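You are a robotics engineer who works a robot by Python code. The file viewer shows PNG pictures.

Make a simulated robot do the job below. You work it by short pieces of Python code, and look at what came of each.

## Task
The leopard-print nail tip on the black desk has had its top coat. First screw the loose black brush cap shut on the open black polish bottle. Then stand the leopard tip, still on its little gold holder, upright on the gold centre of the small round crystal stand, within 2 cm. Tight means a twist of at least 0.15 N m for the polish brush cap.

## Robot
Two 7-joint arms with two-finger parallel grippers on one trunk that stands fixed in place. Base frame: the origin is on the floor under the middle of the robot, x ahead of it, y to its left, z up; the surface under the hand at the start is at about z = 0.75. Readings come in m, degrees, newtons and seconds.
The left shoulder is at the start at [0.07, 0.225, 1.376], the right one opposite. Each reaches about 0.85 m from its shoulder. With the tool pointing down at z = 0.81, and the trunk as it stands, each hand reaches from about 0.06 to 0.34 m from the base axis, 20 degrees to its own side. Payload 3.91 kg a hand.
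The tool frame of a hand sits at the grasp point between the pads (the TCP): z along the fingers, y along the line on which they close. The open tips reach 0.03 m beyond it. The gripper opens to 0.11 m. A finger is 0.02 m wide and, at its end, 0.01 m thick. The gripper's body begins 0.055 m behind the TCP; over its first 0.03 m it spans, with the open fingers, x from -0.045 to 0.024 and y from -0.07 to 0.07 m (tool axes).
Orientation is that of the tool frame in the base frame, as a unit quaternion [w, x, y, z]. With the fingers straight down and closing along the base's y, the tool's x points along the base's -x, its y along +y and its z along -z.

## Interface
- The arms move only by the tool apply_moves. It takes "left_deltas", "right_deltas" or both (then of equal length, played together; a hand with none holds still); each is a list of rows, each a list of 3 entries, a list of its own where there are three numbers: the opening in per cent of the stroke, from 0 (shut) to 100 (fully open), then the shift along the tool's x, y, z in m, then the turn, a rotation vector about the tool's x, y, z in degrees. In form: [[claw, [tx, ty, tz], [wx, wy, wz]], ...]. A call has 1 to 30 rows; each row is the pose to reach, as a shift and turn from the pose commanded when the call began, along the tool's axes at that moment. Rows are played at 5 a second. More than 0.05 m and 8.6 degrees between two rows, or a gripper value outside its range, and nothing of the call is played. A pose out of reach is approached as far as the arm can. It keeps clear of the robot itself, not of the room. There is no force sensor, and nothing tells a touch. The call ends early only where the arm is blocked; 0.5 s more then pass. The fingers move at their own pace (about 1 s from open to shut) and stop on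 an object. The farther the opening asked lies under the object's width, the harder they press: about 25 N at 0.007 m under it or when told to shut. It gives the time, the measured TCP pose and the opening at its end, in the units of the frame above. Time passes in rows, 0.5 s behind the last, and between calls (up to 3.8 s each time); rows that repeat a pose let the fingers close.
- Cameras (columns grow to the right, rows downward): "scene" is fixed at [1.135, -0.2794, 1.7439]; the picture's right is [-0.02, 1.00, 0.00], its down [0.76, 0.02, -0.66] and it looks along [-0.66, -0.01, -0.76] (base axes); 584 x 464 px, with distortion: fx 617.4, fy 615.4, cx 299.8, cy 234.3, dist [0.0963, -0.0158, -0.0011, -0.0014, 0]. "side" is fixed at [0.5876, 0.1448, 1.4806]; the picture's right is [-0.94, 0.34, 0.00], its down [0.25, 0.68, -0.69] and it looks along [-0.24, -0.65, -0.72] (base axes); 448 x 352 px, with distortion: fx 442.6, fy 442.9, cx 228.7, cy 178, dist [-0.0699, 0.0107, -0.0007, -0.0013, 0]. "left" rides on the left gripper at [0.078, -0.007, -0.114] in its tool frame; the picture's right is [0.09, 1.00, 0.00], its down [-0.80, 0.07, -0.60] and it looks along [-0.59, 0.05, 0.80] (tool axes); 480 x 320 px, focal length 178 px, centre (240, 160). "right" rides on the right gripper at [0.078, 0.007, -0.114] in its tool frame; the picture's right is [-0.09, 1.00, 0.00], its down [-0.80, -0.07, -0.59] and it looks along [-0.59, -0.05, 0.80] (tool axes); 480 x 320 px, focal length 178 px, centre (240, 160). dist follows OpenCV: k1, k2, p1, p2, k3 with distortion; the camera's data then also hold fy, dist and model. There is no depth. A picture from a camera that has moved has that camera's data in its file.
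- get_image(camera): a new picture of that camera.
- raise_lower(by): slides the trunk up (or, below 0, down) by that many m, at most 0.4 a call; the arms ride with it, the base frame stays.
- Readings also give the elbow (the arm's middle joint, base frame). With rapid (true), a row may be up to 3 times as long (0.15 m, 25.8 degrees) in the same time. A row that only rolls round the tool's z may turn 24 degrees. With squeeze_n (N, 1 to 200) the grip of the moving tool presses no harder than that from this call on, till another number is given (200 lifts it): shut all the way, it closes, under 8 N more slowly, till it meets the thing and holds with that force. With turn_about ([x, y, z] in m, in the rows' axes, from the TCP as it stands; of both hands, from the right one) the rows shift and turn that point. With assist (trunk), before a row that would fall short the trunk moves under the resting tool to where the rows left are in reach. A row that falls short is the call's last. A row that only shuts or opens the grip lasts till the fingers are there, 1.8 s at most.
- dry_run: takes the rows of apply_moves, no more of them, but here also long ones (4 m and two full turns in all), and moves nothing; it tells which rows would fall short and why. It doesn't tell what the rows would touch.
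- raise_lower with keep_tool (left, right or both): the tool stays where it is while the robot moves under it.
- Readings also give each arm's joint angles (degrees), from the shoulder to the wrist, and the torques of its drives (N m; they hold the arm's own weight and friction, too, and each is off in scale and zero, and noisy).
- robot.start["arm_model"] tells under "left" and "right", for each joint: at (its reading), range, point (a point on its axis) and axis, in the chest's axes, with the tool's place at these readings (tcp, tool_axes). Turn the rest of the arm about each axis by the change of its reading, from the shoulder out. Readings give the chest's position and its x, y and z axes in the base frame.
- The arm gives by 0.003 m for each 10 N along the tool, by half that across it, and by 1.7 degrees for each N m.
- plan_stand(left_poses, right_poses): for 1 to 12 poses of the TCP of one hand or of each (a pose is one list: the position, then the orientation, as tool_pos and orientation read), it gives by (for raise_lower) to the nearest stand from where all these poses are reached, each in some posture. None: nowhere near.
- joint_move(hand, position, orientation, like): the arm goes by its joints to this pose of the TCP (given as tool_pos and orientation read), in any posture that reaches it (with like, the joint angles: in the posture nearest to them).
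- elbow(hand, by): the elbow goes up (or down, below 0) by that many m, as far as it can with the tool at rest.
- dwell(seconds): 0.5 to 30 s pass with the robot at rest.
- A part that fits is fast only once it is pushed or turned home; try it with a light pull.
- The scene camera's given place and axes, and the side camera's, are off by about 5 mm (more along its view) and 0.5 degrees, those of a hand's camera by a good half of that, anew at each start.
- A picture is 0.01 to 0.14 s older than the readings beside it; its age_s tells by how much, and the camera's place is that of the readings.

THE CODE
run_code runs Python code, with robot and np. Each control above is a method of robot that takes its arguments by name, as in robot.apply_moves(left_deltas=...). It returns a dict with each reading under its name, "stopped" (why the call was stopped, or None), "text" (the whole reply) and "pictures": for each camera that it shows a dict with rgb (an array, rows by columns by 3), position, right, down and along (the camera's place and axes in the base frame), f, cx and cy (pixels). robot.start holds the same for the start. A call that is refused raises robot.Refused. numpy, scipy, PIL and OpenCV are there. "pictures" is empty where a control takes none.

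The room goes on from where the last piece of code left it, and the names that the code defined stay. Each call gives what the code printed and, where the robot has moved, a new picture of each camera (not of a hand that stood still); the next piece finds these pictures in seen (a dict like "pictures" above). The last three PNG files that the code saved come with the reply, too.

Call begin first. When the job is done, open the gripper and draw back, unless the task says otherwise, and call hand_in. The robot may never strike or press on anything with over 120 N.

Request:
begin()

```text
The code runs in /workdir/runs/start0.
t: 0.0
left_tool_pos: [0.3739, -0.0404, 1.0193]
left_orientation: [-0.001, 0.0, 1.0, 0.001]
left_finger_gap: 0.1101
left_joint angles: [7.3, -4.1, -42.8, 105.9, 4.8, -114.1, 38.5]
left_joint torques: [8.19, -6.72, 0.28, 7.26, 0.05, -0.2, 0.09]
left_elbow: [0.1247, 0.1927, 1.0825]
right_tool_pos: [0.3567, -0.4648, 1.0418]
right_orientation: [-0.001, -0.001, 1.0, 0.001]
right_finger_gap: 0.1101
right_joint angles: [-12.3, 104.5, -12.4, 109.8, -61.8, 5.2, 111.1]
right_joint torques: [8.91, 17.2, 4.4, -0.62, -0.09, -0.09, -0.02]
right_elbow: [0.1045, -0.515, 1.4411]
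trunk travel left (down, up): [-0.871, 0.069]
chest position: [0.0031, -0.0033, 1.3751]
chest axes: [[1.0, 0.0002, -0.0027], [-0.0002, 1.0, 0.0024], [0.0027, -0.0024, 1.0]]
at 0 s; pictures: scene, right, left, side
```

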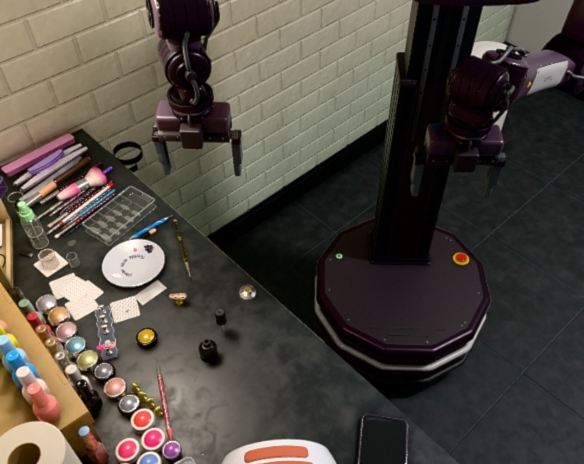

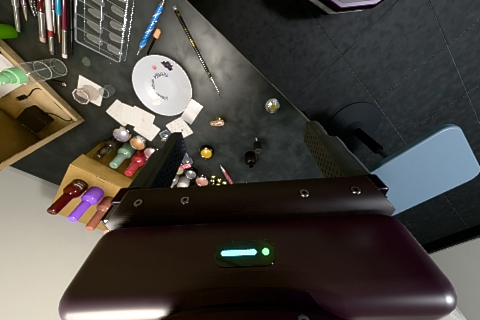

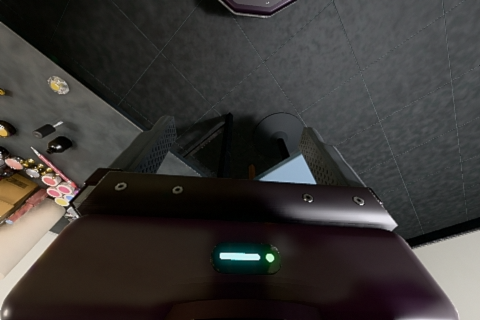

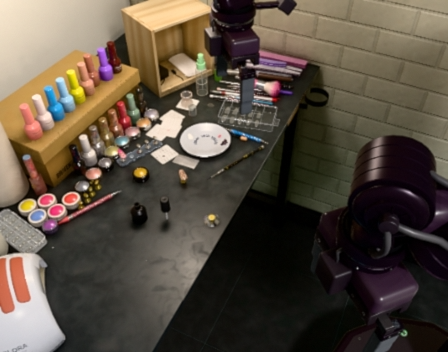

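```python
from PIL import Image
import cv2, os
print(robot.start.keys())
P=robot.start['pictures']
for k,v in P.items():
    print(k,{a:(b if a!='rgb' else b.shape) for a,b in v.items()})
print(robot.start['arm_model'])
def crop(pic,box,s,name):
    im=Image.fromarray(pic['rgb']).crop(box); im=im.resize((int(im.width*s),int(im.height*s)),Image.BICUBIC); im.save(name); return im
crop(P['scene'],(120,250,280,390),7,'a.png')
crop(P['side'],(110,140,240,245),8,'b.png')
crop(P['right'],(180,80,300,190),8,'c.png')
```

```text
dict_keys(['stopped', 'text', 't', 'left_tool_pos', 'left_orientation', 'left_finger_gap', 'left_joint angles', 'left_joint torques', 'left_elbow', 'right_tool_pos', 'right_orientation', 'right_finger_gap', 'right_joint angles', 'right_joint torques', 'right_elbow', 'trunk travel left (down, up)', 'chest position', 'chest axes', 'pictures', 'arm_model'])
scene {'position': array([ 1.135 , -0.2794,  1.7439]), 'right': array([-0.0209,  0.9998,  0.    ]), 'down': array([ 0.7551,  0.0157, -0.6554]), 'along': array([-0.6553, -0.0137, -0.7553]), 'f': 617.4, 'cx': 299.8, 'cy': 234.3, 'fy': 615.4, 'dist': array([ 0.0963, -0.0158, -0.0011, -0.0014,  0.    ]), 'model': 'radial', 'age_s': 0.094, 'rgb': (464, 584, 3)}
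right {'position': array([ 0.2781, -0.4604,  1.1564]), 'right': array([0.0861, 0.9963, 0.0018]), 'down': array([ 0.802 , -0.0705,  0.5932]), 'along': array([ 0.5911, -0.0497, -0.805 ]), 'f': 177.7, 'cx': 240.0, 'cy': 160.0, 'age_s': 0.022, 'rgb': (320, 480, 3)}
left {'position': array([ 0.2951, -0.048 ,  1.1342]), 'right': array([-8.830e-02,  9.961e-01,  8.000e-04]), 'down': array([0.8007, 0.0704, 0.5949]), 'along': array([ 0.5925,  0.0532, -0.8038]), 'f': 177.7, 'cx': 240.0, 'cy': 160.0, 'age_s': 0.049, 'rgb': (320, 480, 3)}
side {'position': array([0.5876, 0.1448, 1.4806]), 'right': array([-0.9391,  0.3437,  0.    ]), 'down': array([ 0.2488,  0.6797, -0.69  ]), 'along': array([-0.2371, -0.6479, -0.7238]), 'f': 442.6, 'cx': 228.7, 'cy': 178.0, 'fy': 442.9, 'dist': array([-0.0699,  0.0107, -0.0007, -0.0013,  0.    ]), 'model': 'radial', 'age_s': 0.077, 'rgb': (352, 448, 3)}
{'left': {'at': [7.34, -4.14, -42.78, 105.94, 4.79, -114.08, 38.55], 'range': [[-66.0, 170.0], [-23.0, 147.0], [-147.0, 147.0], [2.0, 144.0], [-84.0, 84.0], [-115.0, 115.0], [-172.0, 172.0]], 'point': [[0.0663, 0.1583, 0.0], [0.0663, 0.2283, -0.0002], [0.078, 0.2215, -0.0891], [0.1198, 0.1923, -0.2939], [0.3137, 0.0075, -0.1947], [0.3671, -0.0351, -0.1637], [0.3674, -0.0353, -0.2187]], 'axis': [[0.0, -1.0, 0.0024], [0.9915, 0.0003, 0.1305], [-0.1301, 0.0745, 0.9887], [-0.6804, -0.7321, -0.0344], [-0.3232, 0.2576, 0.9106], [-0.623, -0.7822, 0.0002], [-0.0044, 0.0038, 1.0]], 'slides': [False, False, False, False, False, False, False], 'tcp': [0.368, -0.0358, -0.3537], 'tool_axes': [[-1.0, -0.0002, -0.0044], [-0.0002, 1.0, -0.0038], [0.0044, -0.0038, -1.0]]}, 'right': {'at': [-12.33, 104.53, -12.36, 109.79, -61.83, 5.17, 111.08], 'range': [[-66.0, 170.0], [-23.0, 147.0], [-147.0, 147.0], [2.0, 144.0], [-84.0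, 84.0], [-115.0, 115.0], [-172.0, 172.0]], 'point': [[0.0663, -0.1517, 0.0007], [0.0663, -0.2217, 0.0009], [0.0711, -0.3088, 0.0232], [0.1004, -0.5131, 0.067], [0.3468, -0.453, -0.0645], [0.3495, -0.4595, -0.1392], [0.3497, -0.4597, -0.1942]], 'axis': [[0.0, -1.0, 0.0024], [-0.9775, 0.0005, 0.2108], [0.0529, -0.9674, 0.2475], [0.4085, 0.2471, 0.8787], [0.3582, -0.9288, 0.0947], [0.9329, 0.36, 0.0023], [0.0038, -0.0034, -1.0]], 'slides': [False, False, False, False, False, False, False], 'tcp': [0.3502, -0.4602, -0.3292], 'tool_axes': [[-1.0, -0.0004, -0.0038], [-0.0003, 1.0, -0.0034], [0.0038, -0.0034, -1.0]]}}
at 0 s; pictures: a.png, b.png, c.png
```

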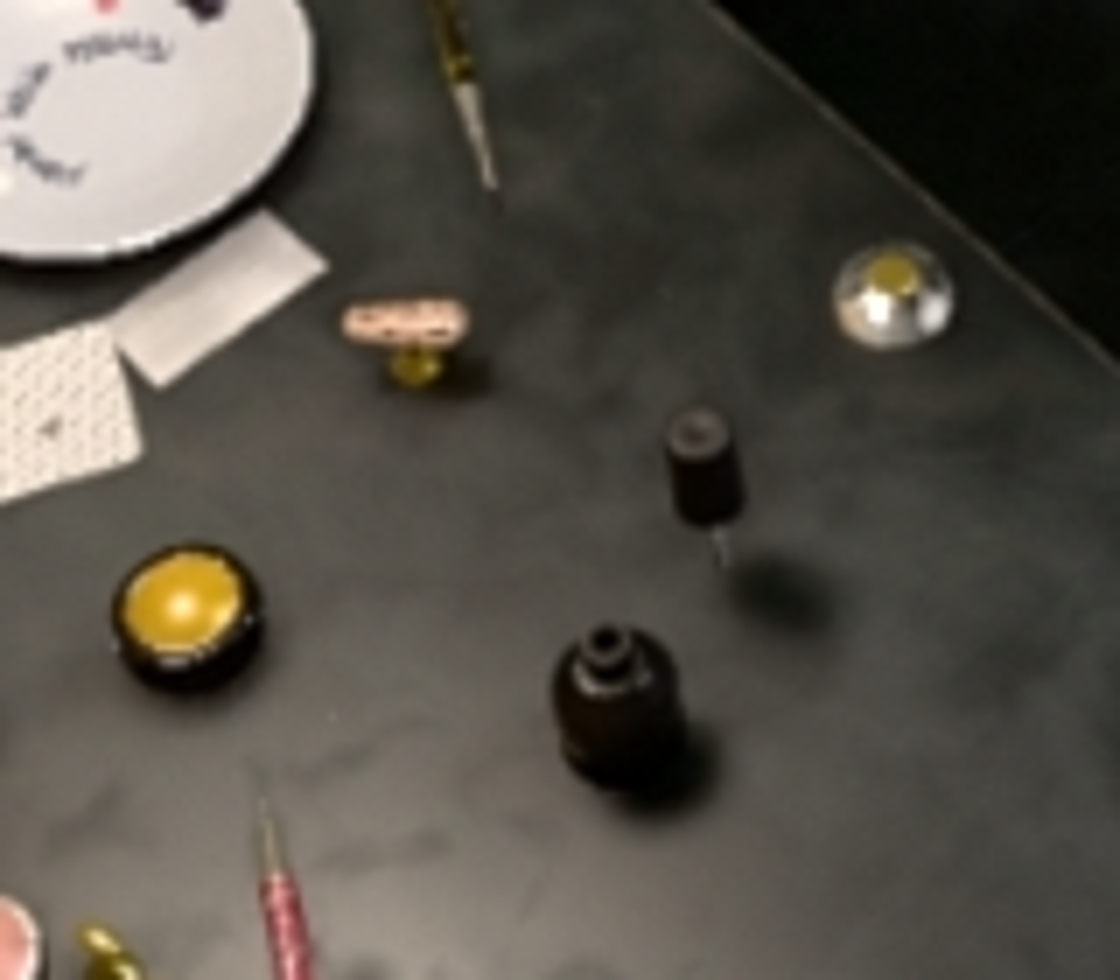

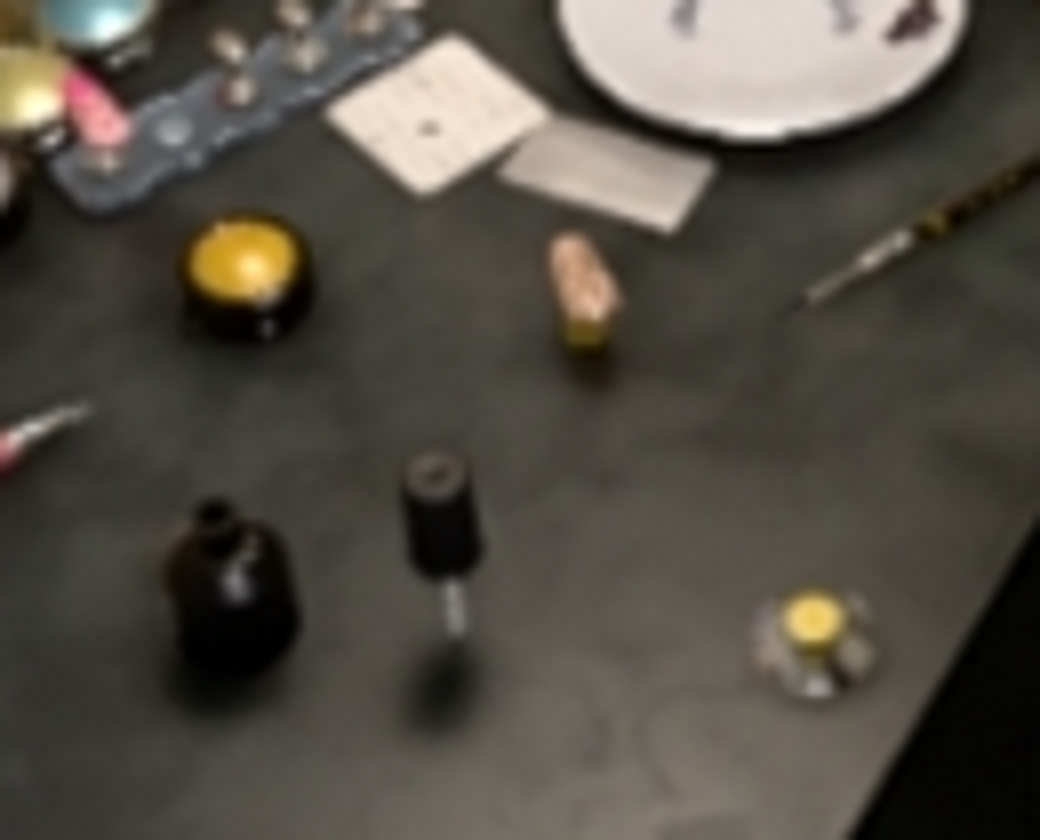

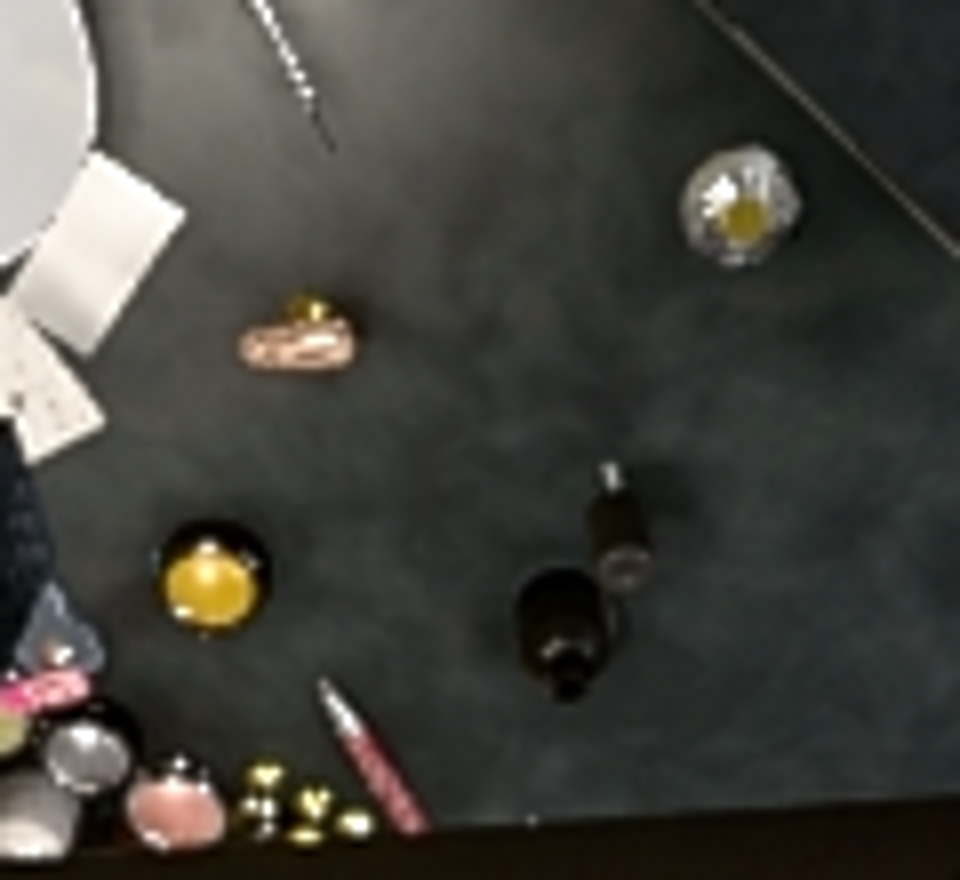

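```python
from scipy.spatial.transform import Rotation as Rot
def ray(pic,u,v):
    K=np.array([[pic['f'],0,pic['cx']],[0,pic.get('fy',pic['f']),pic['cy']],[0,0,1.]])
    d=np.array(pic.get('dist',np.zeros(5)),float)
    x,y=cv2.undistortPoints(np.array([[[u,v]]],float),K,d)[0,0]
    r=pic['right']*x+pic['down']*y+pic['along']
    return np.array(pic['position']),r/np.linalg.norm(r)
def proj(pic,p):
    q=np.array(p)-pic['position']
    c=np.array([q@pic['right'],q@pic['down'],q@pic['along']])
    K=np.array([[pic['f'],0,pic['cx']],[0,pic.get('fy',pic['f']),pic['cy']],[0,0,1.]])
    d=np.array(pic.get('dist',np.zeros(5)),float)
    return cv2.projectPoints(c[None],np.zeros(3),np.zeros(3),K,d)[0][0,0]
def tri(obs):
    A=np.zeros((3,3));b=np.zeros(3);rs=[]
    for pic,u,v in obs:
        o,r=ray(pic,u,v);M=np.eye(3)-np.outer(r,r);A+=M;b+=M@o;rs.append((o,M))
    p=np.linalg.solve(A,b)
    return p,[round(float(np.linalg.norm(M@(p-o))),4) for o,M in rs]
def onz(pic,u,v,z):
    o,r=ray(pic,u,v);return o+r*(z-o[2])/r[2]
sc=lambda x,y:(P['scene'],120+x/7-.5,250+y/7-.5)
si=lambda x,y:(P['side'],110+x/8-.5,140+y/8-.5)
ri=lambda x,y:(P['right'],180+x/8-.5,80+y/8-.5)
np.set_printoptions(precision=4,suppress=True)
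for n,o in dict(stand=[sc(893,273),si(815,620),ri(743,218)],captop=[sc(698,432),si(436,473),ri(626,566)],neck=[sc(606,643),si(215,513),ri(569,683)],nail=[sc(406,319),si(583,274),ri(298,348)],hbase=[sc(415,367),si(587,333),ri(311,310)],brush=[sc(727,565),si(457,640),ri(608,465)],pen=[sc(493,188),si(808,298),ri(312,103)],pink=[sc(262,803),si(90,408),ri(322,682)],pot=[sc(184,601),si(245,260),ri(209,590)]).items():
    print(n,*tri(o),'| fixed',*tri(o[:2]))
crop(P['left'],(10,60,110,170),8,'a.png')
crop(P['scene'],(0,130,470,464),2.5,'b.png')
crop(P['side'],(0,60,330,352),3.5,'c.png')
```

```text
stand [ 0.4256 -0.3995  0.7653] [0.0033, 0.0032, 0.0015] | fixed [ 0.428  -0.398   0.7691] [0.0028, 0.0028]
captop [ 0.5099 -0.4395  0.8114] [0.0031, 0.0043, 0.0027] | fixed [ 0.5124 -0.4385  0.8155] [0.0031, 0.0031]
neck [ 0.5638 -0.4583  0.7964] [0.003, 0.0047, 0.0031] | fixed [ 0.5664 -0.457   0.8015] [0.0031, 0.0031]
nail [ 0.4496 -0.5292  0.7749] [0.0034, 0.0039, 0.0019] | fixed [ 0.4519 -0.5278  0.7784] [0.0033, 0.0033]
hbase [ 0.4494 -0.5291  0.7509] [0.0025, 0.0042, 0.0035] | fixed [ 0.4521 -0.5285  0.7548] [0.0027, 0.0027]
brush [ 0.5112 -0.4387  0.748 ] [0.0031, 0.0032, 0.0018] | fixed [ 0.5138 -0.4363  0.7532] [0.0023, 0.0023]
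pen [ 0.3881 -0.5174  0.7539] [0.0042, 0.0046, 0.0025] | fixed [ 0.3915 -0.5155  0.7585] [0.0038, 0.0038]
pink [ 0.5873 -0.5462  0.7548] [0.002, 0.0035, 0.0025] | fixed [ 0.5889 -0.5455  0.7582] [0.0023, 0.0023]
pot [ 0.5358 -0.5741  0.7678] [0.0028, 0.0038, 0.0021] | fixed [ 0.5378 -0.5725  0.7718] [0.0028, 0.0028]
at 0 s; pictures: a.png, b.png, c.png
```

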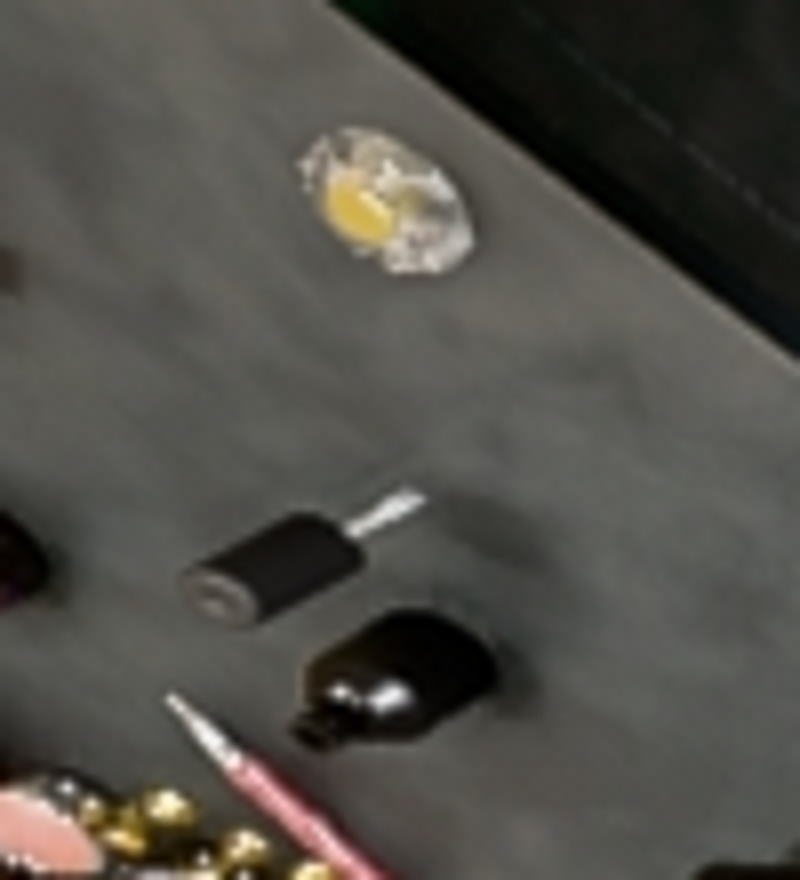

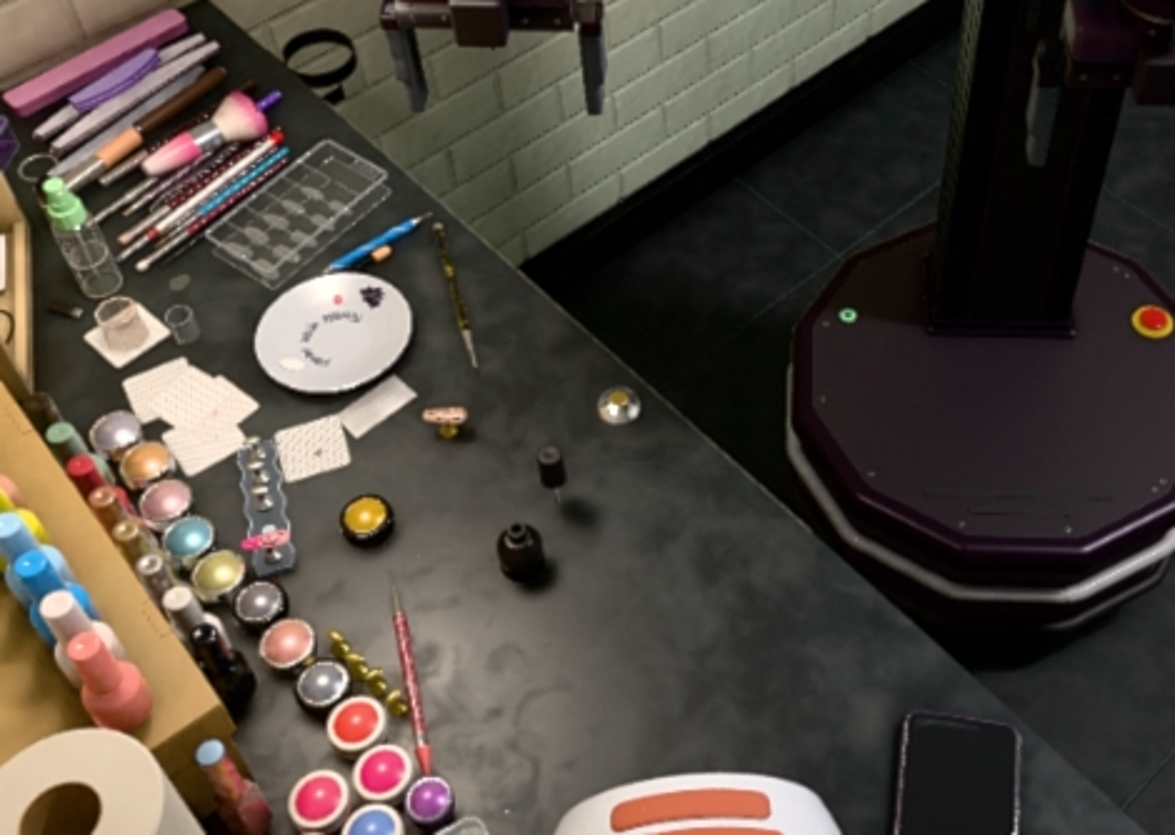

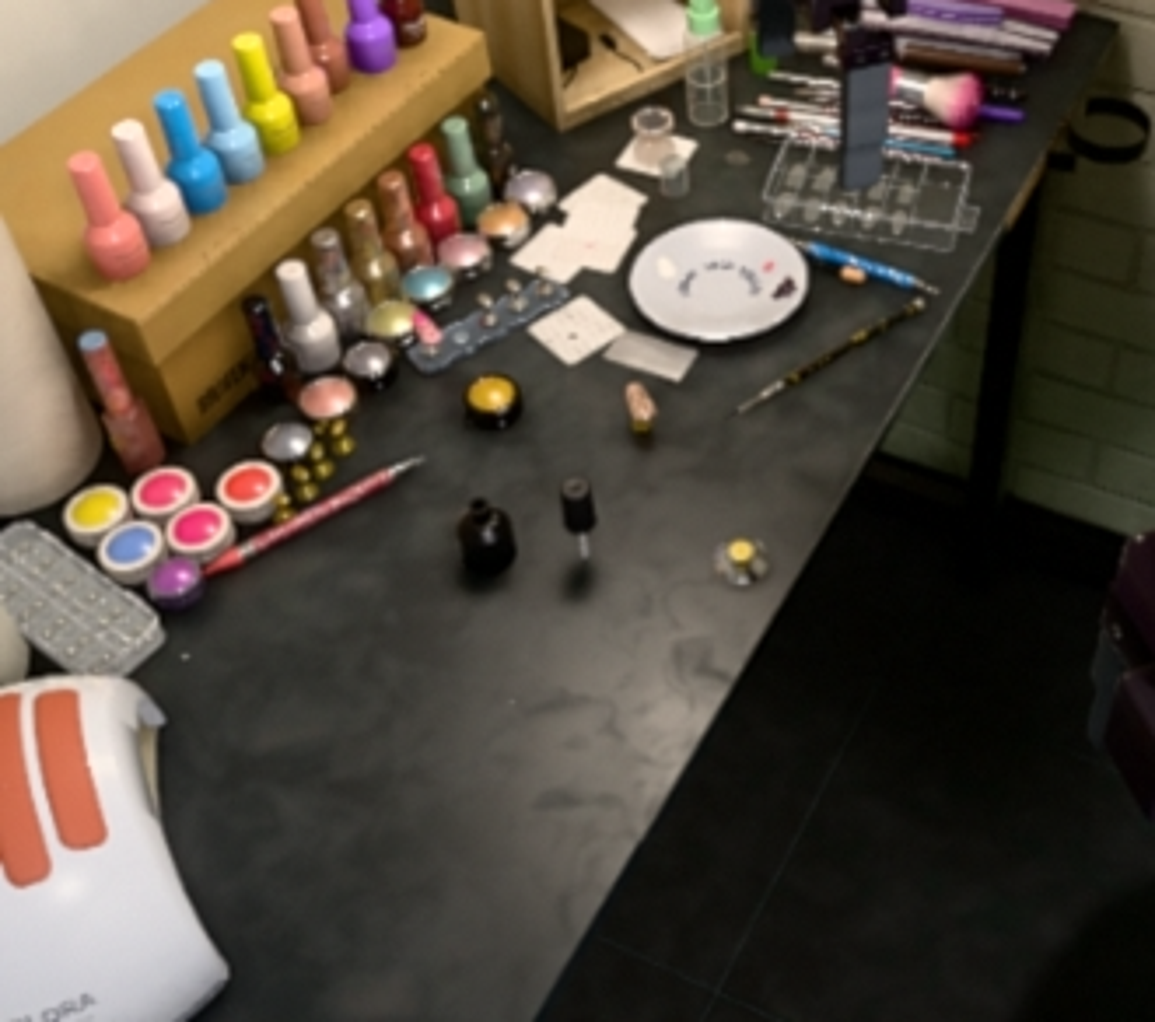

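```python
for u,v in [(212,242),(300,325),(380,392),(450,457)]: print('edge',onz(P['scene'],u,v,0.75))
for u,v in [(158,345),(200,265),(250,187)]: print('edge side',onz(P['side'],u,v,0.75))
for n,(u,v) in dict(phoneTL=(362,418),phoneTR=(408,422),lampTop=(280,440),lampR=(330,455),lampL=(225,458)).items(): print(n,onz(P['scene'],u,v,0.76),onz(P['scene'],u,v,0.83))
for n,(u,v) in dict(lampa=(46,262),lampb=(66,338),lampc=(30,255)).items(): print(n,onz(P['side'],u,v,0.75),onz(P['side'],u,v,0.8))
def Rq(q): return Rot.from_quat([q[1],q[2],q[3],q[0]]).as_matrix()
def qR(R):
    q=Rot.from_matrix(R).as_quat(); return [float(q[3]),float(q[0]),float(q[1]),float(q[2])]
def Rz(a): return Rot.from_euler('z',a,degrees=True).as_matrix()
def Ry(a): return Rot.from_euler('y',a,degrees=True).as_matrix()
def Rx(a): return Rot.from_euler('x',a,degrees=True).as_matrix()
RD=np.diag([-1.,1,-1])
def tool(az,tilt,flip=False):
    # fingers point toward azimuth az, tilt deg from straight down; camera (tool x) on top if not flip
    R=Rz(az)@Ry(-tilt)@RD@Rz(180)
    return R@Rz(180) if flip else R
print(tool(0,90))
def pose(p,R): return [float(x) for x in p]+qR(R)
for b in [(0.564,-0.458),(0.54,-0.36),(0.55,-0.3),(0.5,-0.35)]:
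  for az in (-50,-70):
    for tilt in (45,60,75):
        try:
            r=robot.plan_stand(left_poses=[pose([b[0],b[1],0.775],tool(az,tilt))],right_poses=[pose([b[0],b[1],0.82],RD),pose([b[0],b[1],0.88],RD)])
            print(b,az,tilt,r['text'])
        except robot.Refused as e: print(e)
```

```text
edge [ 0.2981 -0.4816  0.75  ]
edge [ 0.5    -0.2923  0.75  ]
edge [ 0.633  -0.1507  0.75  ]
edge [ 0.7419 -0.0466  0.75  ]
edge side [ 0.5946 -0.1838  0.75  ]
edge side [ 0.4797 -0.3109  0.75  ]
edge side [ 0.3131 -0.4667  0.75  ]
phoneTL [ 0.6855 -0.1851  0.76  ] [ 0.7174 -0.1918  0.83  ]
phoneTR [ 0.6903 -0.1095  0.76  ] [ 0.7219 -0.1216  0.83  ]
lampTop [ 0.7256 -0.32    0.76  ] [ 0.7547 -0.3171  0.83  ]
lampR [ 0.7481 -0.2391  0.76  ] [ 0.7757 -0.242   0.83  ]
lampL [ 0.7558 -0.406   0.76  ] [ 0.7828 -0.397   0.83  ]
lampa [ 0.7611 -0.4189  0.75  ] [ 0.7493 -0.3803  0.8   ]
lampb [ 0.7413 -0.2484  0.75  ] [ 0.7308 -0.2215  0.8   ]
lampc [ 0.7903 -0.4464  0.75  ] [ 0.7764 -0.4059  0.8   ]
[[ 0.  0.  1.]
 [ 0. -1.  0.]
 [ 1.  0. -0.]]
(0.564, -0.458) -50 45 by: None
(0.564, -0.458) -50 60 by: None
(0.564, -0.458) -50 75 by: None
(0.564, -0.458) -70 45 by: None
(0.564, -0.458) -70 60 by: None
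(0.564, -0.458) -70 75 by: None
(0.54, -0.36) -50 45 by: None
(0.54, -0.36) -50 60 by: -0.5
(0.54, -0.36) -50 75 by: -0.5
(0.54, -0.36) -70 45 by: None
(0.54, -0.36) -70 60 by: -0.5
(0.54, -0.36) -70 75 by: -0.5
(0.55, -0.3) -50 45 by: -0.4
(0.55, -0.3) -50 60 by: -0.5
(0.55, -0.3) -50 75 by: -0.5
(0.55, -0.3) -70 45 by: -0.4
(0.55, -0.3) -70 60 by: -0.5
(0.55, -0.3) -70 75 by: -0.5
(0.5, -0.35) -50 45 by: None
(0.5, -0.35) -50 60 by: -0.5
(0.5, -0.35) -50 75 by: -0.5
(0.5, -0.35) -70 45 by: None
(0.5, -0.35) -70 60 by: -0.5
(0.5, -0.35) -70 75 by: -0.5
at 0 s; pictures: scene, side
```

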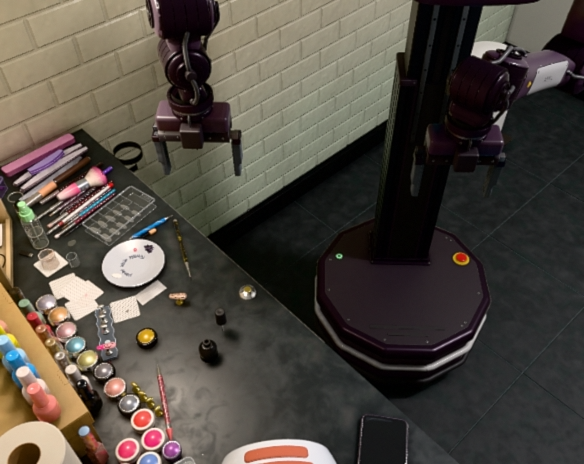

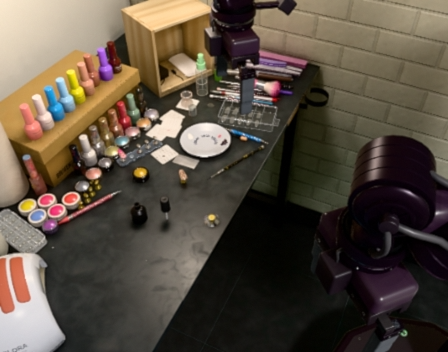

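```python
from scipy.optimize import least_squares
AM=robot.start['arm_model']
S=dict(robot.start)
def fk(h,q,chest=None,pts=False):
    m=AM[h];R=np.eye(3);t=np.zeros(3);J=[]
    for i in range(7):
        p=np.array(m['point'][i]);a=np.array(m['axis'][i]);a=a/np.linalg.norm(a)
        J.append(R@p+t)
        Ri=Rot.from_rotvec(a*np.radians(q[i]-m['at'][i])).as_matrix()
        t=t+R@(p-Ri@p);R=R@Ri
    c=np.array(S['chest position'] if chest is None else chest);C=np.array(S['chest axes']).T
    pos=c+C@(R@np.array(m['tcp'])+t);Ro=C@R@np.array(m['tool_axes']).T
    if pts: return pos,Ro,[c+C@j for j in J]
    return pos,Ro
def ik(h,p,R,q0,chest=None,w=1e-4):
    rg=np.array(AM[h]['range']);q0=np.clip(np.array(q0,float),rg[:,0]+2.1,rg[:,1]-2.1)
    def f(q):
        a,b=fk(h,q,chest)
        return np.r_[(a-p)*10,Rot.from_matrix(b.T@R).as_rotvec(),(q-q0)*w]
    s=least_squares(f,q0,bounds=(rg[:,0]+2,rg[:,1]-2),max_nfev=60)
    return s.x,np.linalg.norm(s.fun[:6])
print(fk('right',S['right_joint angles']),fk('left',S['left_joint angles']))
def upd(r):
    for k,v in r.items():
        if k not in('pictures',): S[k]=v
    return r
def cur(h): return np.array(S[h+'_tool_pos']),Rq(S[h+'_orientation'])
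CMD={h:cur(h) for h in('left','right')}
GR={'left':100,'right':100}
def rows_to(h,way,step=0.02,ang=6,g=None,base=None):
    p0,R0=base or CMD[h];rows=[];pa,Ra=p0,R0
    g=GR[h] if g is None else g
    for p,R in way:
        p=np.array(p,float);rv=Rot.from_matrix(Ra.T@R).as_rotvec()
        n=max(1,int(np.ceil(max(np.linalg.norm(p-pa)/step,np.degrees(np.linalg.norm(rv))/ang)-1e-6)))
        for i in range(1,n+1):
            pi=pa+(p-pa)*i/n;Ri=Ra@Rot.from_rotvec(rv*i/n).as_matrix()
            rows.append((pi,Ri))
        pa,Ra=p,R
    return rows
def deltas(base,rows,g):
    p0,R0=base
    return [[float(g),[float(x) for x in R0.T@(p-p0)],[float(x) for x in Rot.from_matrix(R0.T@R).as_rotvec(degrees=True)]] for p,R in rows]
def show(h):
    p,R=cur(h);print(h,'pos',p,'err',(p-CMD[h][0])*1000,'rot err',Rot.from_matrix(R@CMD[h][1].T).as_rotvec(degrees=True).round(2),'gap',S[h+'_finger_gap'],'q',S[h+'_joint angles'],'tq',S[h+'_joint torques'],'stop',S['stopped'],'chest',S['chest position'][2])
def move(h,way,step=0.02,ang=6,g=None,hold=0,quiet=False,**kw):
    if g is not None: GR[h]=g
    rows=rows_to(h,way,step,ang);rows+= [rows[-1]]*hold
    while rows:
        n=min(30,len(rows))
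        while n>1 and max(np.linalg.norm(Rot.from_matrix(CMD[h][1].T@R).as_rotvec(degrees=True)) for _,R in rows[:n])>170: n-=1
        part,rows=rows[:n],rows[n:]
        r=upd(robot.apply_moves(**{h+'_deltas':deltas(CMD[h],part,GR[h])},**kw))
        CMD[h]=part[-1]
        if r['stopped']:
            print('STOPPED',r['text']);CMD[h]=cur(h);break
    if not quiet: show(h)
    return r
def dry(h,way):
    rows=rows_to(h,way,0.1,30)
    r=robot.dry_run(**{h+'_deltas':deltas(CMD[h],rows,GR[h])});print(r['text']);return r
def snap(c):
    r=robot.get_image(camera=c);return r['pictures'][c]
for dz in (0,-0.2,-0.3,-0.4,-0.5):
    ch=np.array(S['chest position'])+[0,0,dz]
    print('dz',dz)
    for p in [(0.564,-0.458,0.8),(0.55,-0.31,0.82),(0.55,-0.31,0.9),(0.45,-0.53,0.78),(0.426,-0.4,0.8)]:
        q,e=ik('right',np.array(p),RD,S['right_joint angles'],ch);print('  ',p,q.round(0),round(e,3),fk('right',q,ch,True)[2][3].round(2))
```

```text
(array([ 0.3525, -0.4624,  1.0437]), array([[-1.    , -0.0001,  0.0012],
       [-0.0002,  1.    ,  0.0002],
       [-0.0012,  0.0002, -1.    ]])) (array([ 0.3698, -0.0379,  1.0197]), array([[-1.    ,  0.0005,  0.0002],
       [ 0.0006,  1.    , -0.    ],
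       [-0.0002, -0.    , -1.    ]]))
dz 0
   (0.564, -0.458, 0.8) [ 48.  19.  16.   7.  -1. -56. -25.] 0.041 [ 0.29 -0.33  1.2 ]
   (0.55, -0.31, 0.82) [-64. 145.   5. 100.  -4.   1. 147.] 1.512 [ 0.3  -0.4   1.47]
   (0.55, -0.31, 0.9) [ 49.  33. -49.  51. -78. -35.  91.] 0.0 [ 0.27 -0.38  1.21]
   (0.45, -0.53, 0.78) [ 37.  37. -20.  15. -52. -34.  30.] 0.001 [ 0.23 -0.4   1.19]
   (0.426, -0.4, 0.8) [ 24.  48. -44.  64. -61. -28.  81.] 0.0 [ 0.17 -0.44  1.19]
dz -0.2
   (0.564, -0.458, 0.8) [ 71.  45. -72.  41. -82. -12.  82.] 0.0 [ 0.28 -0.42  1.11]
   (0.55, -0.31, 0.82) [ 77.  45. -86.  70. -82.  -7. 115.] 0.0 [ 0.29 -0.42  1.13]
   (0.55, -0.31, 0.9) [  98.   46. -105.   77.  -82.    7.  121.] 0.0 [ 0.29 -0.43  1.2 ]
   (0.45, -0.53, 0.78) [-63. 125.  12.  78. -37.  25. 115.] 0.0 [ 0.23 -0.47  1.24]
   (0.426, -0.4, 0.8) [ 48.  71. -59.  95. -82. -13. 110.] 0.0 [ 0.16 -0.5   1.11]
dz -0.3
   (0.564, -0.458, 0.8) [-59. 143.  17.  68. -46.  41. 121.] 0.0 [ 0.29 -0.4   1.18]
   (0.55, -0.31, 0.82) [ 103.   45. -109.   78.  -82.   11.  122.] 0.0 [ 0.29 -0.43  1.12]
   (0.55, -0.31, 0.9) [-49. 145.  37.  84. -67.  35. 130.] 0.0 [ 0.27 -0.39  1.23]
   (0.45, -0.53, 0.78) [-42. 123.   7.  84. -51.  28. 109.] 0.0 [ 0.2  -0.47  1.19]
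   (0.426, -0.4, 0.8) [-34. 124.  13. 108. -57.  18. 127.] 0.0 [ 0.18 -0.47  1.2 ]
dz -0.4
   (0.564, -0.458, 0.8) [-49. 145.  17.  67. -59.  47. 113.] 0.0 [ 0.27 -0.39  1.12]
   (0.55, -0.31, 0.82) [-48. 145.  39.  83. -71.  36. 128.] 0.0 [ 0.27 -0.39  1.13]
   (0.55, -0.31, 0.9) [-42. 145.  44.  78. -82.  39. 121.] 0.047 [ 0.25 -0.39  1.15]
   (0.45, -0.53, 0.78) [-28. 127.   4.  85. -64.  34. 104.] 0.0 [ 0.17 -0.46  1.13]
   (0.426, -0.4, 0.8) [-20. 126.  13. 108. -68.  29. 125.] 0.0 [ 0.15 -0.46  1.14]
dz -0.5
   (0.564, -0.458, 0.8) [-45. 145.  28.  56. -82.  46.  96.] 0.051 [ 0.26 -0.39  1.04]
   (0.55, -0.31, 0.82) [-40. 145.  43.  78. -82.  40. 121.] 0.078 [ 0.24 -0.39  1.06]
   (0.55, -0.31, 0.9) [-30. 145.  42.  77. -82.  44. 119.] 0.22 [ 0.21 -0.39  1.09]
   (0.45, -0.53, 0.78) [-21. 135.   2.  80. -73.  46.  97.] 0.0 [ 0.16 -0.44  1.07]
   (0.426, -0.4, 0.8) [-12. 134.  15. 103. -78.  41. 118.] 0.0 [ 0.13 -0.44  1.08]
at 0 s; pictures: none, as the robot has not moved
```

```python
import time
rng=np.random.default_rng(0)
def ikm(h,p,R,ch,seeds,marg=8):
    rg=np.array(AM[h]['range']);out=[]
    for q0 in seeds:
        q0=np.clip(np.array(q0,float),rg[:,0]+2.1,rg[:,1]-2.1)
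        def f(q):
            a,b=fk(h,q,ch)
            m=np.minimum(q-rg[:,0],rg[:,1]-q)
            return np.r_[(a-p)*10,Rot.from_matrix(b.T@R).as_rotvec(),0.02*np.exp(-m/marg)]
        s=least_squares(f,q0,bounds=(rg[:,0],rg[:,1]),max_nfev=40)
        q=s.x;out.append((np.linalg.norm(s.fun[:6]),np.minimum(q-rg[:,0],rg[:,1]-q).min(),q))
    return out
t0=time.time()
for dz in (-0.25,-0.33,-0.4):
    ch=np.array(robot.start['chest position'])+[0,0,dz]
    print('dz',dz)
    for W in [(0.535,-0.326),(0.57,-0.29)]:
        for az,tilt in [(-50,90),(-50,78),(-70,80)]:
            for e,m,q in ikm('left',np.array([*W,0.772]),tool(az,tilt),ch,[[50,-10,-60,50,0,0,-90]]):
                print('  L',W,az,tilt,round(e,3),round(m),q.round(0),fk('left',q,ch,True)[2][3].round(2))
        for z in (0.83,0.89):
            for e,m,q in ikm('right',np.array([*W,z]),RD,ch,[[-40,130,20,80,-60,35,120],[90,45,-100,78,-75,10,120]]):
                print('  R',W,z,round(e,3),round(m),q.round(0))
print(time.time()-t0)
```

```text
dz -0.25
  L (0.535, -0.326) -50 90 0.003 1 [  36.  -22.  -79.   34.   24.   11. -140.] [0.23 0.09 0.91]
  L (0.535, -0.326) -50 78 0.0 7 [  46.  -16.  -92.   46.   18.  -11. -125.] [0.27 0.12 0.93]
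  L (0.535, -0.326) -70 80 0.0 8 [  50.  -15.  -88.   39.    4.   15. -127.] [0.29 0.13 0.94]
  R (0.535, -0.326) 0.83 0.001 6 [-60. 141.  34.  87. -54.  25. 135.]
  R (0.535, -0.326) 0.83 0.0 16 [ 110.   45. -129.   84.  -68.   16.  127.]
  R (0.535, -0.326) 0.89 0.0 9 [-56. 138.  40.  87. -66.  26. 130.]
  R (0.535, -0.326) 0.89 0.0 13 [ 120.   44. -133.   86.  -71.   23.  127.]
  L (0.57, -0.29) -50 90 0.001 6 [  40.  -17.  -80.   36.   23.   11. -135.] [0.25 0.12 0.91]
  L (0.57, -0.29) -50 78 0.0 12 [  49.  -11.  -91.   47.   16.   -8. -123.] [0.29 0.15 0.93]
  L (0.57, -0.29) -70 80 0.0 11 [  53.  -12.  -88.   37.    3.   19. -125.] [0.3  0.14 0.95]
  R (0.57, -0.29) 0.83 0.017 0 [-66. 147.  40.  79. -57.  26. 135.]
  R (0.57, -0.29) 0.83 0.0 17 [ 108.   36. -128.   75.  -67.   20.  129.]
  R (0.57, -0.29) 0.89 0.002 2 [-62. 145.  46.  78. -68.  27. 130.]
  R (0.57, -0.29) 0.89 0.0 14 [ 117.   35. -132.   77.  -70.   26.  129.]
dz -0.33
  L (0.535, -0.326) -50 90 0.0 10 [  48.  -13.  -92.   55.   27.   -9. -128.] [0.28 0.14 0.85]
  L (0.535, -0.326) -50 78 0.0 13 [  55.  -10.  -92.   63.   13.  -23. -120.] [0.31 0.15 0.88]
  L (0.535, -0.326) -70 80 0.0 16 [  59.   -7.  -90.   57.    1.    3. -119.] [0.32 0.17 0.89]
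  R (0.535, -0.326) 0.83 0.0 9 [-54. 138.  41.  87. -69.  27. 129.]
  R (0.535, -0.326) 0.83 0.0 12 [ 123.   44. -134.   86.  -72.   25.  127.]
  R (0.535, -0.326) 0.89 0.001 7 [-47. 140.  40.  85. -74.  33. 126.]
  R (0.535, -0.326) 0.89 0.0 8 [ 132.   40. -138.   85.  -76.   32.  125.]
  L (0.57, -0.29) -50 90 0.0 15 [  51.   -8.  -91.   57.   25.   -7. -124.] [0.3  0.17 0.86]
  L (0.57, -0.29) -50 78 0.0 18 [  57.   -5.  -91.   64.   11.  -19. -118.] [0.32 0.18 0.88]
  L (0.57, -0.29) -70 80 0.0 19 [  61.   -4.  -90.   56.    1.    8. -117.] [0.33 0.19 0.9 ]
  R (0.57, -0.29) 0.83 0.002 2 [-61. 145.  48.  78. -71.  28. 129.]
  R (0.57, -0.29) 0.83 0.0 13 [ 119.   34. -133.   78.  -71.   29.  129.]
  R (0.57, -0.29) 0.89 0.003 1 [-56. 146.  50.  75. -79.  32. 125.]
  R (0.57, -0.29) 0.89 0.0 10 [ 127.   32. -136.   76.  -74.   36.  127.]
dz -0.4
  L (0.535, -0.326) -50 90 0.0 14 [  57.   -9.  -92.   67.   24.  -20. -123.] [0.32 0.16 0.82]
  L (0.535, -0.326) -50 78 0.0 15 [  60.   -8.  -87.   71.    6.  -30. -118.] [0.33 0.16 0.83]
  L (0.535, -0.326) -70 80 0.0 18 [  62.   -5.  -83.   66.   -7.   -3. -119.] [0.33 0.18 0.84]
  R (0.535, -0.326) 0.83 0.001 6 [-46. 141.  40.  85. -75.  34. 126.]
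  R (0.535, -0.326) 0.83 0.0 8 [ 133.   40. -138.   85.  -76.   33.  125.]
  R (0.535, -0.326) 0.89 0.003 2 [-39. 145.  37.  81. -79.  42. 121.]
  R (0.535, -0.326) 0.89 0.001 4 [ 140.   35. -142.   81.  -80.   42.  121.]
  L (0.57, -0.29) -50 90 0.0 19 [  56.   -4.  -87.   68.   20.  -15. -124.] [0.32 0.19 0.81]
  L (0.57, -0.29) -50 78 0.0 21 [  63.   -2.  -87.   72.    4.  -25. -114.] [0.34 0.19 0.84]
  L (0.57, -0.29) -70 80 0.0 23 [  65.   -0.  -84.   65.   -7.    2. -116.] [0.34 0.2  0.85]
  R (0.57, -0.29) 0.83 0.004 0 [-55. 147.  50.  75. -79.  33. 124.]
  R (0.57, -0.29) 0.83 0.0 10 [ 129.   31. -137.   76.  -74.   37.  127.]
  R (0.57, -0.29) 0.89 0.055 0 [-49. 147.  51.  73. -84.  36. 121.]
  R (0.57, -0.29) 0.89 0.001 6 [ 135.   26. -141.   72.  -78.   46.  122.]
2.873173236846924
at 0 s; pictures: none, as the robot has not moved
```

```python
for z in (0.45,0.55):
    print(z,[onz(P['right'],u,v,z) for u,v in [(452,124),(478,180),(385,165),(395,215)]])
    print(z,[onz(P['left'],u,v,z) for u,v in [(300,153),(255,180),(170,152)]])
crop(P['left'],(0,0,480,240),2.5,'a.png');crop(P['right'],(0,0,480,260),2.5,'b.png')
```

```text
0.45 [array([0.6847, 0.4221, 0.45  ]), array([1.0429, 0.7653, 0.45  ]), array([0.8921, 0.2231, 0.45  ]), array([1.3202, 0.4485, 0.45  ])]
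0.45 [array([0.7345, 0.272 , 0.45  ]), array([0.9221, 0.0868, 0.45  ]), array([ 0.782 , -0.3299,  0.45  ])]
0.55 [array([0.6272, 0.2972, 0.55  ]), array([0.9347, 0.5918, 0.55  ]), array([0.8052, 0.1263, 0.55  ]), array([1.1727, 0.3198, 0.55  ])]
0.55 [array([0.6703, 0.2252, 0.55  ]), array([0.8304, 0.0671, 0.55  ]), array([ 0.7108, -0.2887,  0.55  ])]
at 0 s; pictures: a.png, b.png
```

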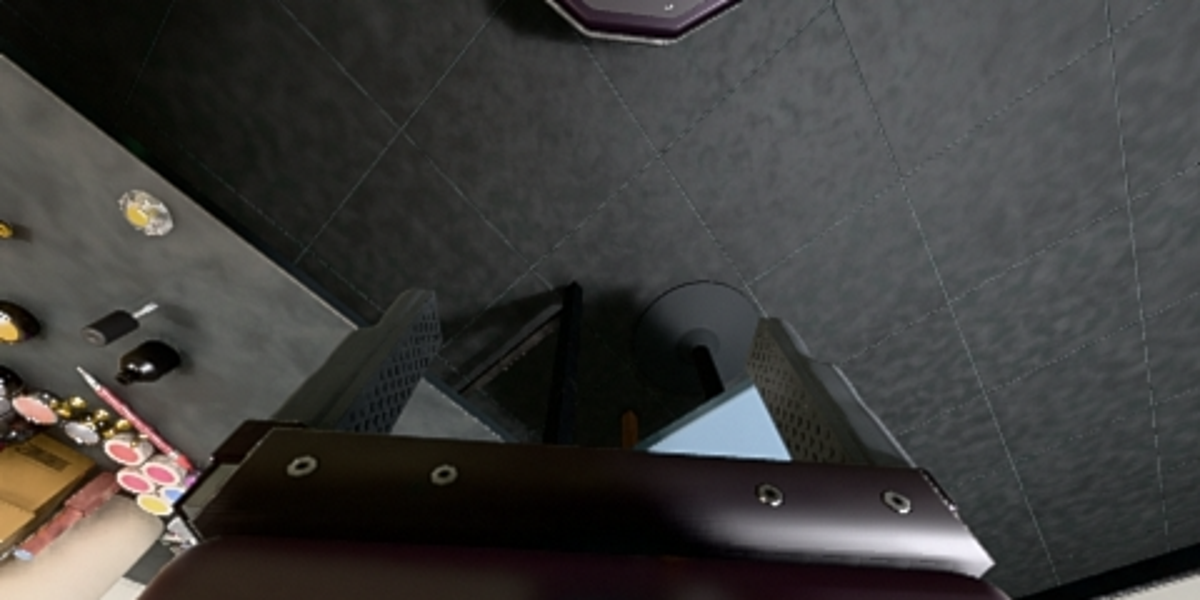

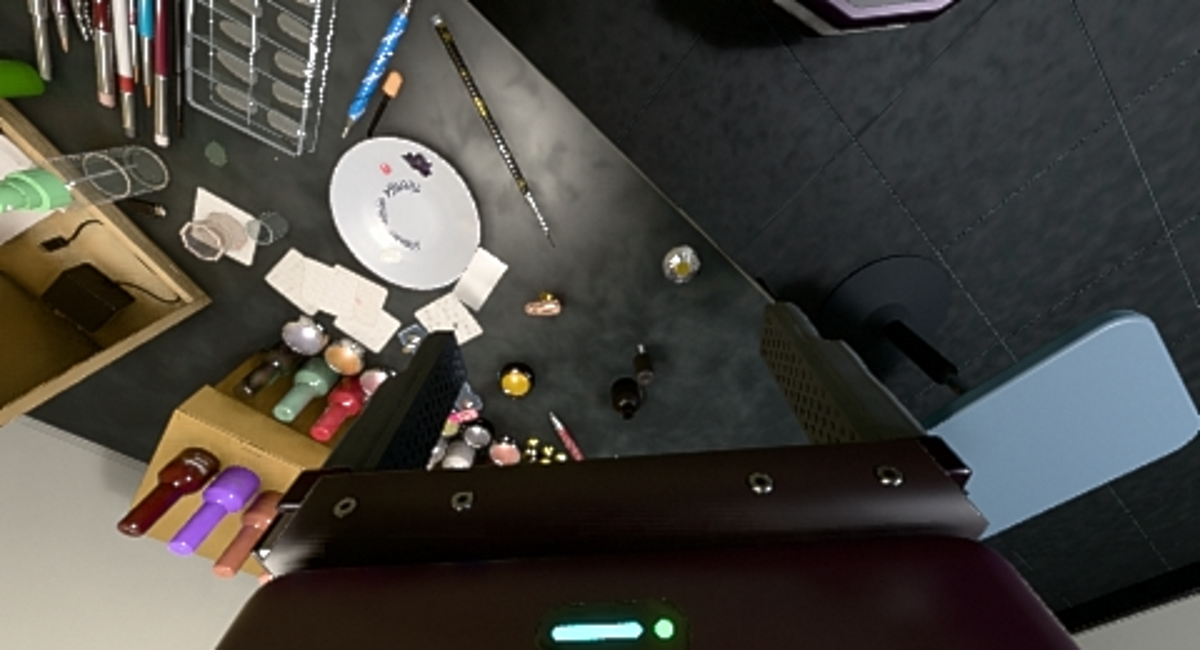

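```python
RL=tool(-50,85)
pL=np.array([0.42,-0.12,1.14])
for e,m,q in ikm('left',pL,RL,None,[[55,-5,-90,80,10,-30,-120]]): print(e,m,q,fk('left',q,None,True)[2][3])
r=upd(robot.joint_move(hand='left',position=list(pL),orientation=qR(RL),like=[float(x) for x in q]))
CMD['left']=(pL,RL);show('left');print(r['text'])
```

```text
4.054342359591283e-06 26.80630565181181 [  55.4421   31.7469 -106.4287  117.1937   38.1508  -27.309  -135.0415] [0.2846 0.3665 1.2201]
left pos [ 0.4201 -0.1197  1.1403] err [0.1 0.3 0.3] rot err [-0.01  0.19 -0.  ] gap 0.1101 q [52.7, 32.6, -104.0, 118.1, 37.3, -26.9, -137.1] tq [10.71, -0.7, 6.53, 5.52, 1.38, 0.49, 0.09] stop None chest 1.3759
t: 4.6
left_tool_pos: [0.4201, -0.1197, 1.1403]
left_orientation: [0.286, 0.669, -0.311, 0.611]
left_finger_gap: 0.1101
left_joint angles: [52.7, 32.6, -104.0, 118.1, 37.3, -26.9, -137.1]
left_joint torques: [10.71, -0.7, 6.53, 5.52, 1.38, 0.49, 0.09]
left_elbow: [0.2744, 0.3684, 1.2089]
right_tool_pos: [0.3567, -0.4647, 1.0414]
right_orientation: [-0.002, -0.001, 1.0, 0.001]
right_finger_gap: 0.1101
right_joint angles: [-12.2, 104.5, -12.5, 109.7, -61.8, 5.3, 110.9]
right_joint torques: [8.93, 17.04, 4.27, -0.65, -0.08, -0.08, -0.05]
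right_elbow: [0.1031, -0.5186, 1.443]
trunk travel left (down, up): [-0.871, 0.069]
chest position: [0.0038, -0.0029, 1.3759]
chest axes: [[1.0, 0.0, -0.003], [0.0, 1.0, 0.0017], [0.003, -0.0017, 1.0]]
at 5 s; pictures: scene, left, side
```

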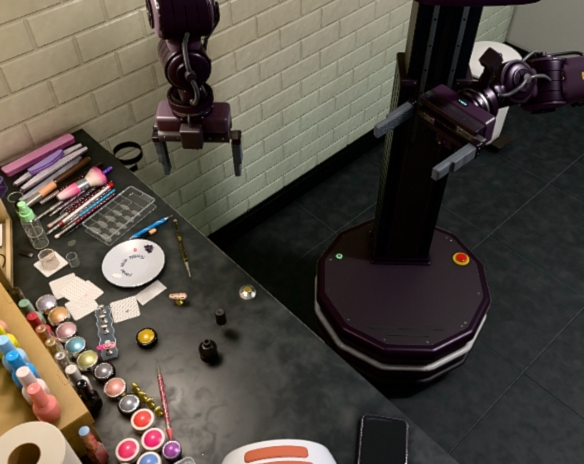

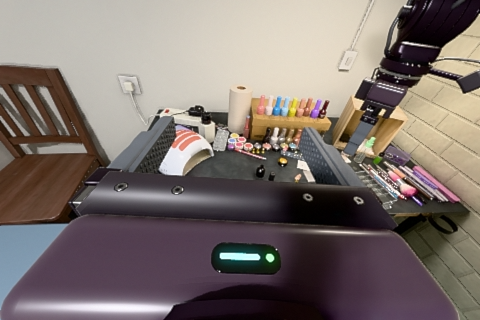

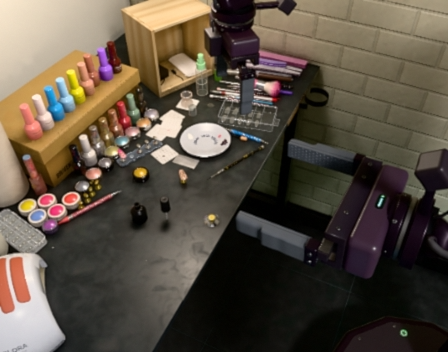

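```python
CMD['right']=cur('right')
move('right',[([0.46,-0.45,1.04],RD)],step=0.03)
r=upd(robot.raise_lower(by=-0.09));print(r['stopped'])
r=upd(robot.raise_lower(by=-0.19,keep_tool='right'));print(r['text'])
CMD={h:cur(h) for h in('left','right')}
```

```text
right pos [ 0.4585 -0.4498  1.042 ] err [-1.5  0.2  2. ] rot err [0.11 0.   0.11] gap 0.1101 q [-50.3, 122.1, 18.5, 93.9, -52.3, 17.4, 119.2] tq [14.95, 9.18, 3.63, -1.73, -0.1, -0.1, -0.06] stop None chest 1.3739
None
t: 11.8
left_tool_pos: [0.42, -0.1186, 0.8606]
left_orientation: [0.286, 0.67, -0.31, 0.611]
left_finger_gap: 0.1101
left_joint angles: [53.4, 32.5, -104.8, 118.2, 37.7, -27.1, -136.7]
left_joint torques: [11.08, -0.39, 6.47, 5.13, 1.35, 0.65, 0.09]
left_elbow: [0.2787, 0.3664, 0.9336]
right_tool_pos: [0.4575, -0.4493, 0.9537]
right_orientation: [0.0, -0.001, 1.0, 0.001]
right_finger_gap: 0.1101
right_joint angles: [-23.3, 127.2, 16.5, 94.3, -75.0, 32.7, 112.0]
right_joint torques: [12.44, 13.24, 4.26, -2.64, 0.03, -0.16, 0.02]
right_elbow: [0.1617, -0.4585, 1.2592]
trunk travel left (down, up): [-0.591, 0.349]
chest position: [0.0043, -0.0022, 1.0951]
chest axes: [[1.0, 0.0, -0.0035], [0.0, 1.0, 0.0015], [0.0035, -0.0015, 1.0]]
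at 12 s; pictures: scene, right, left, side
```

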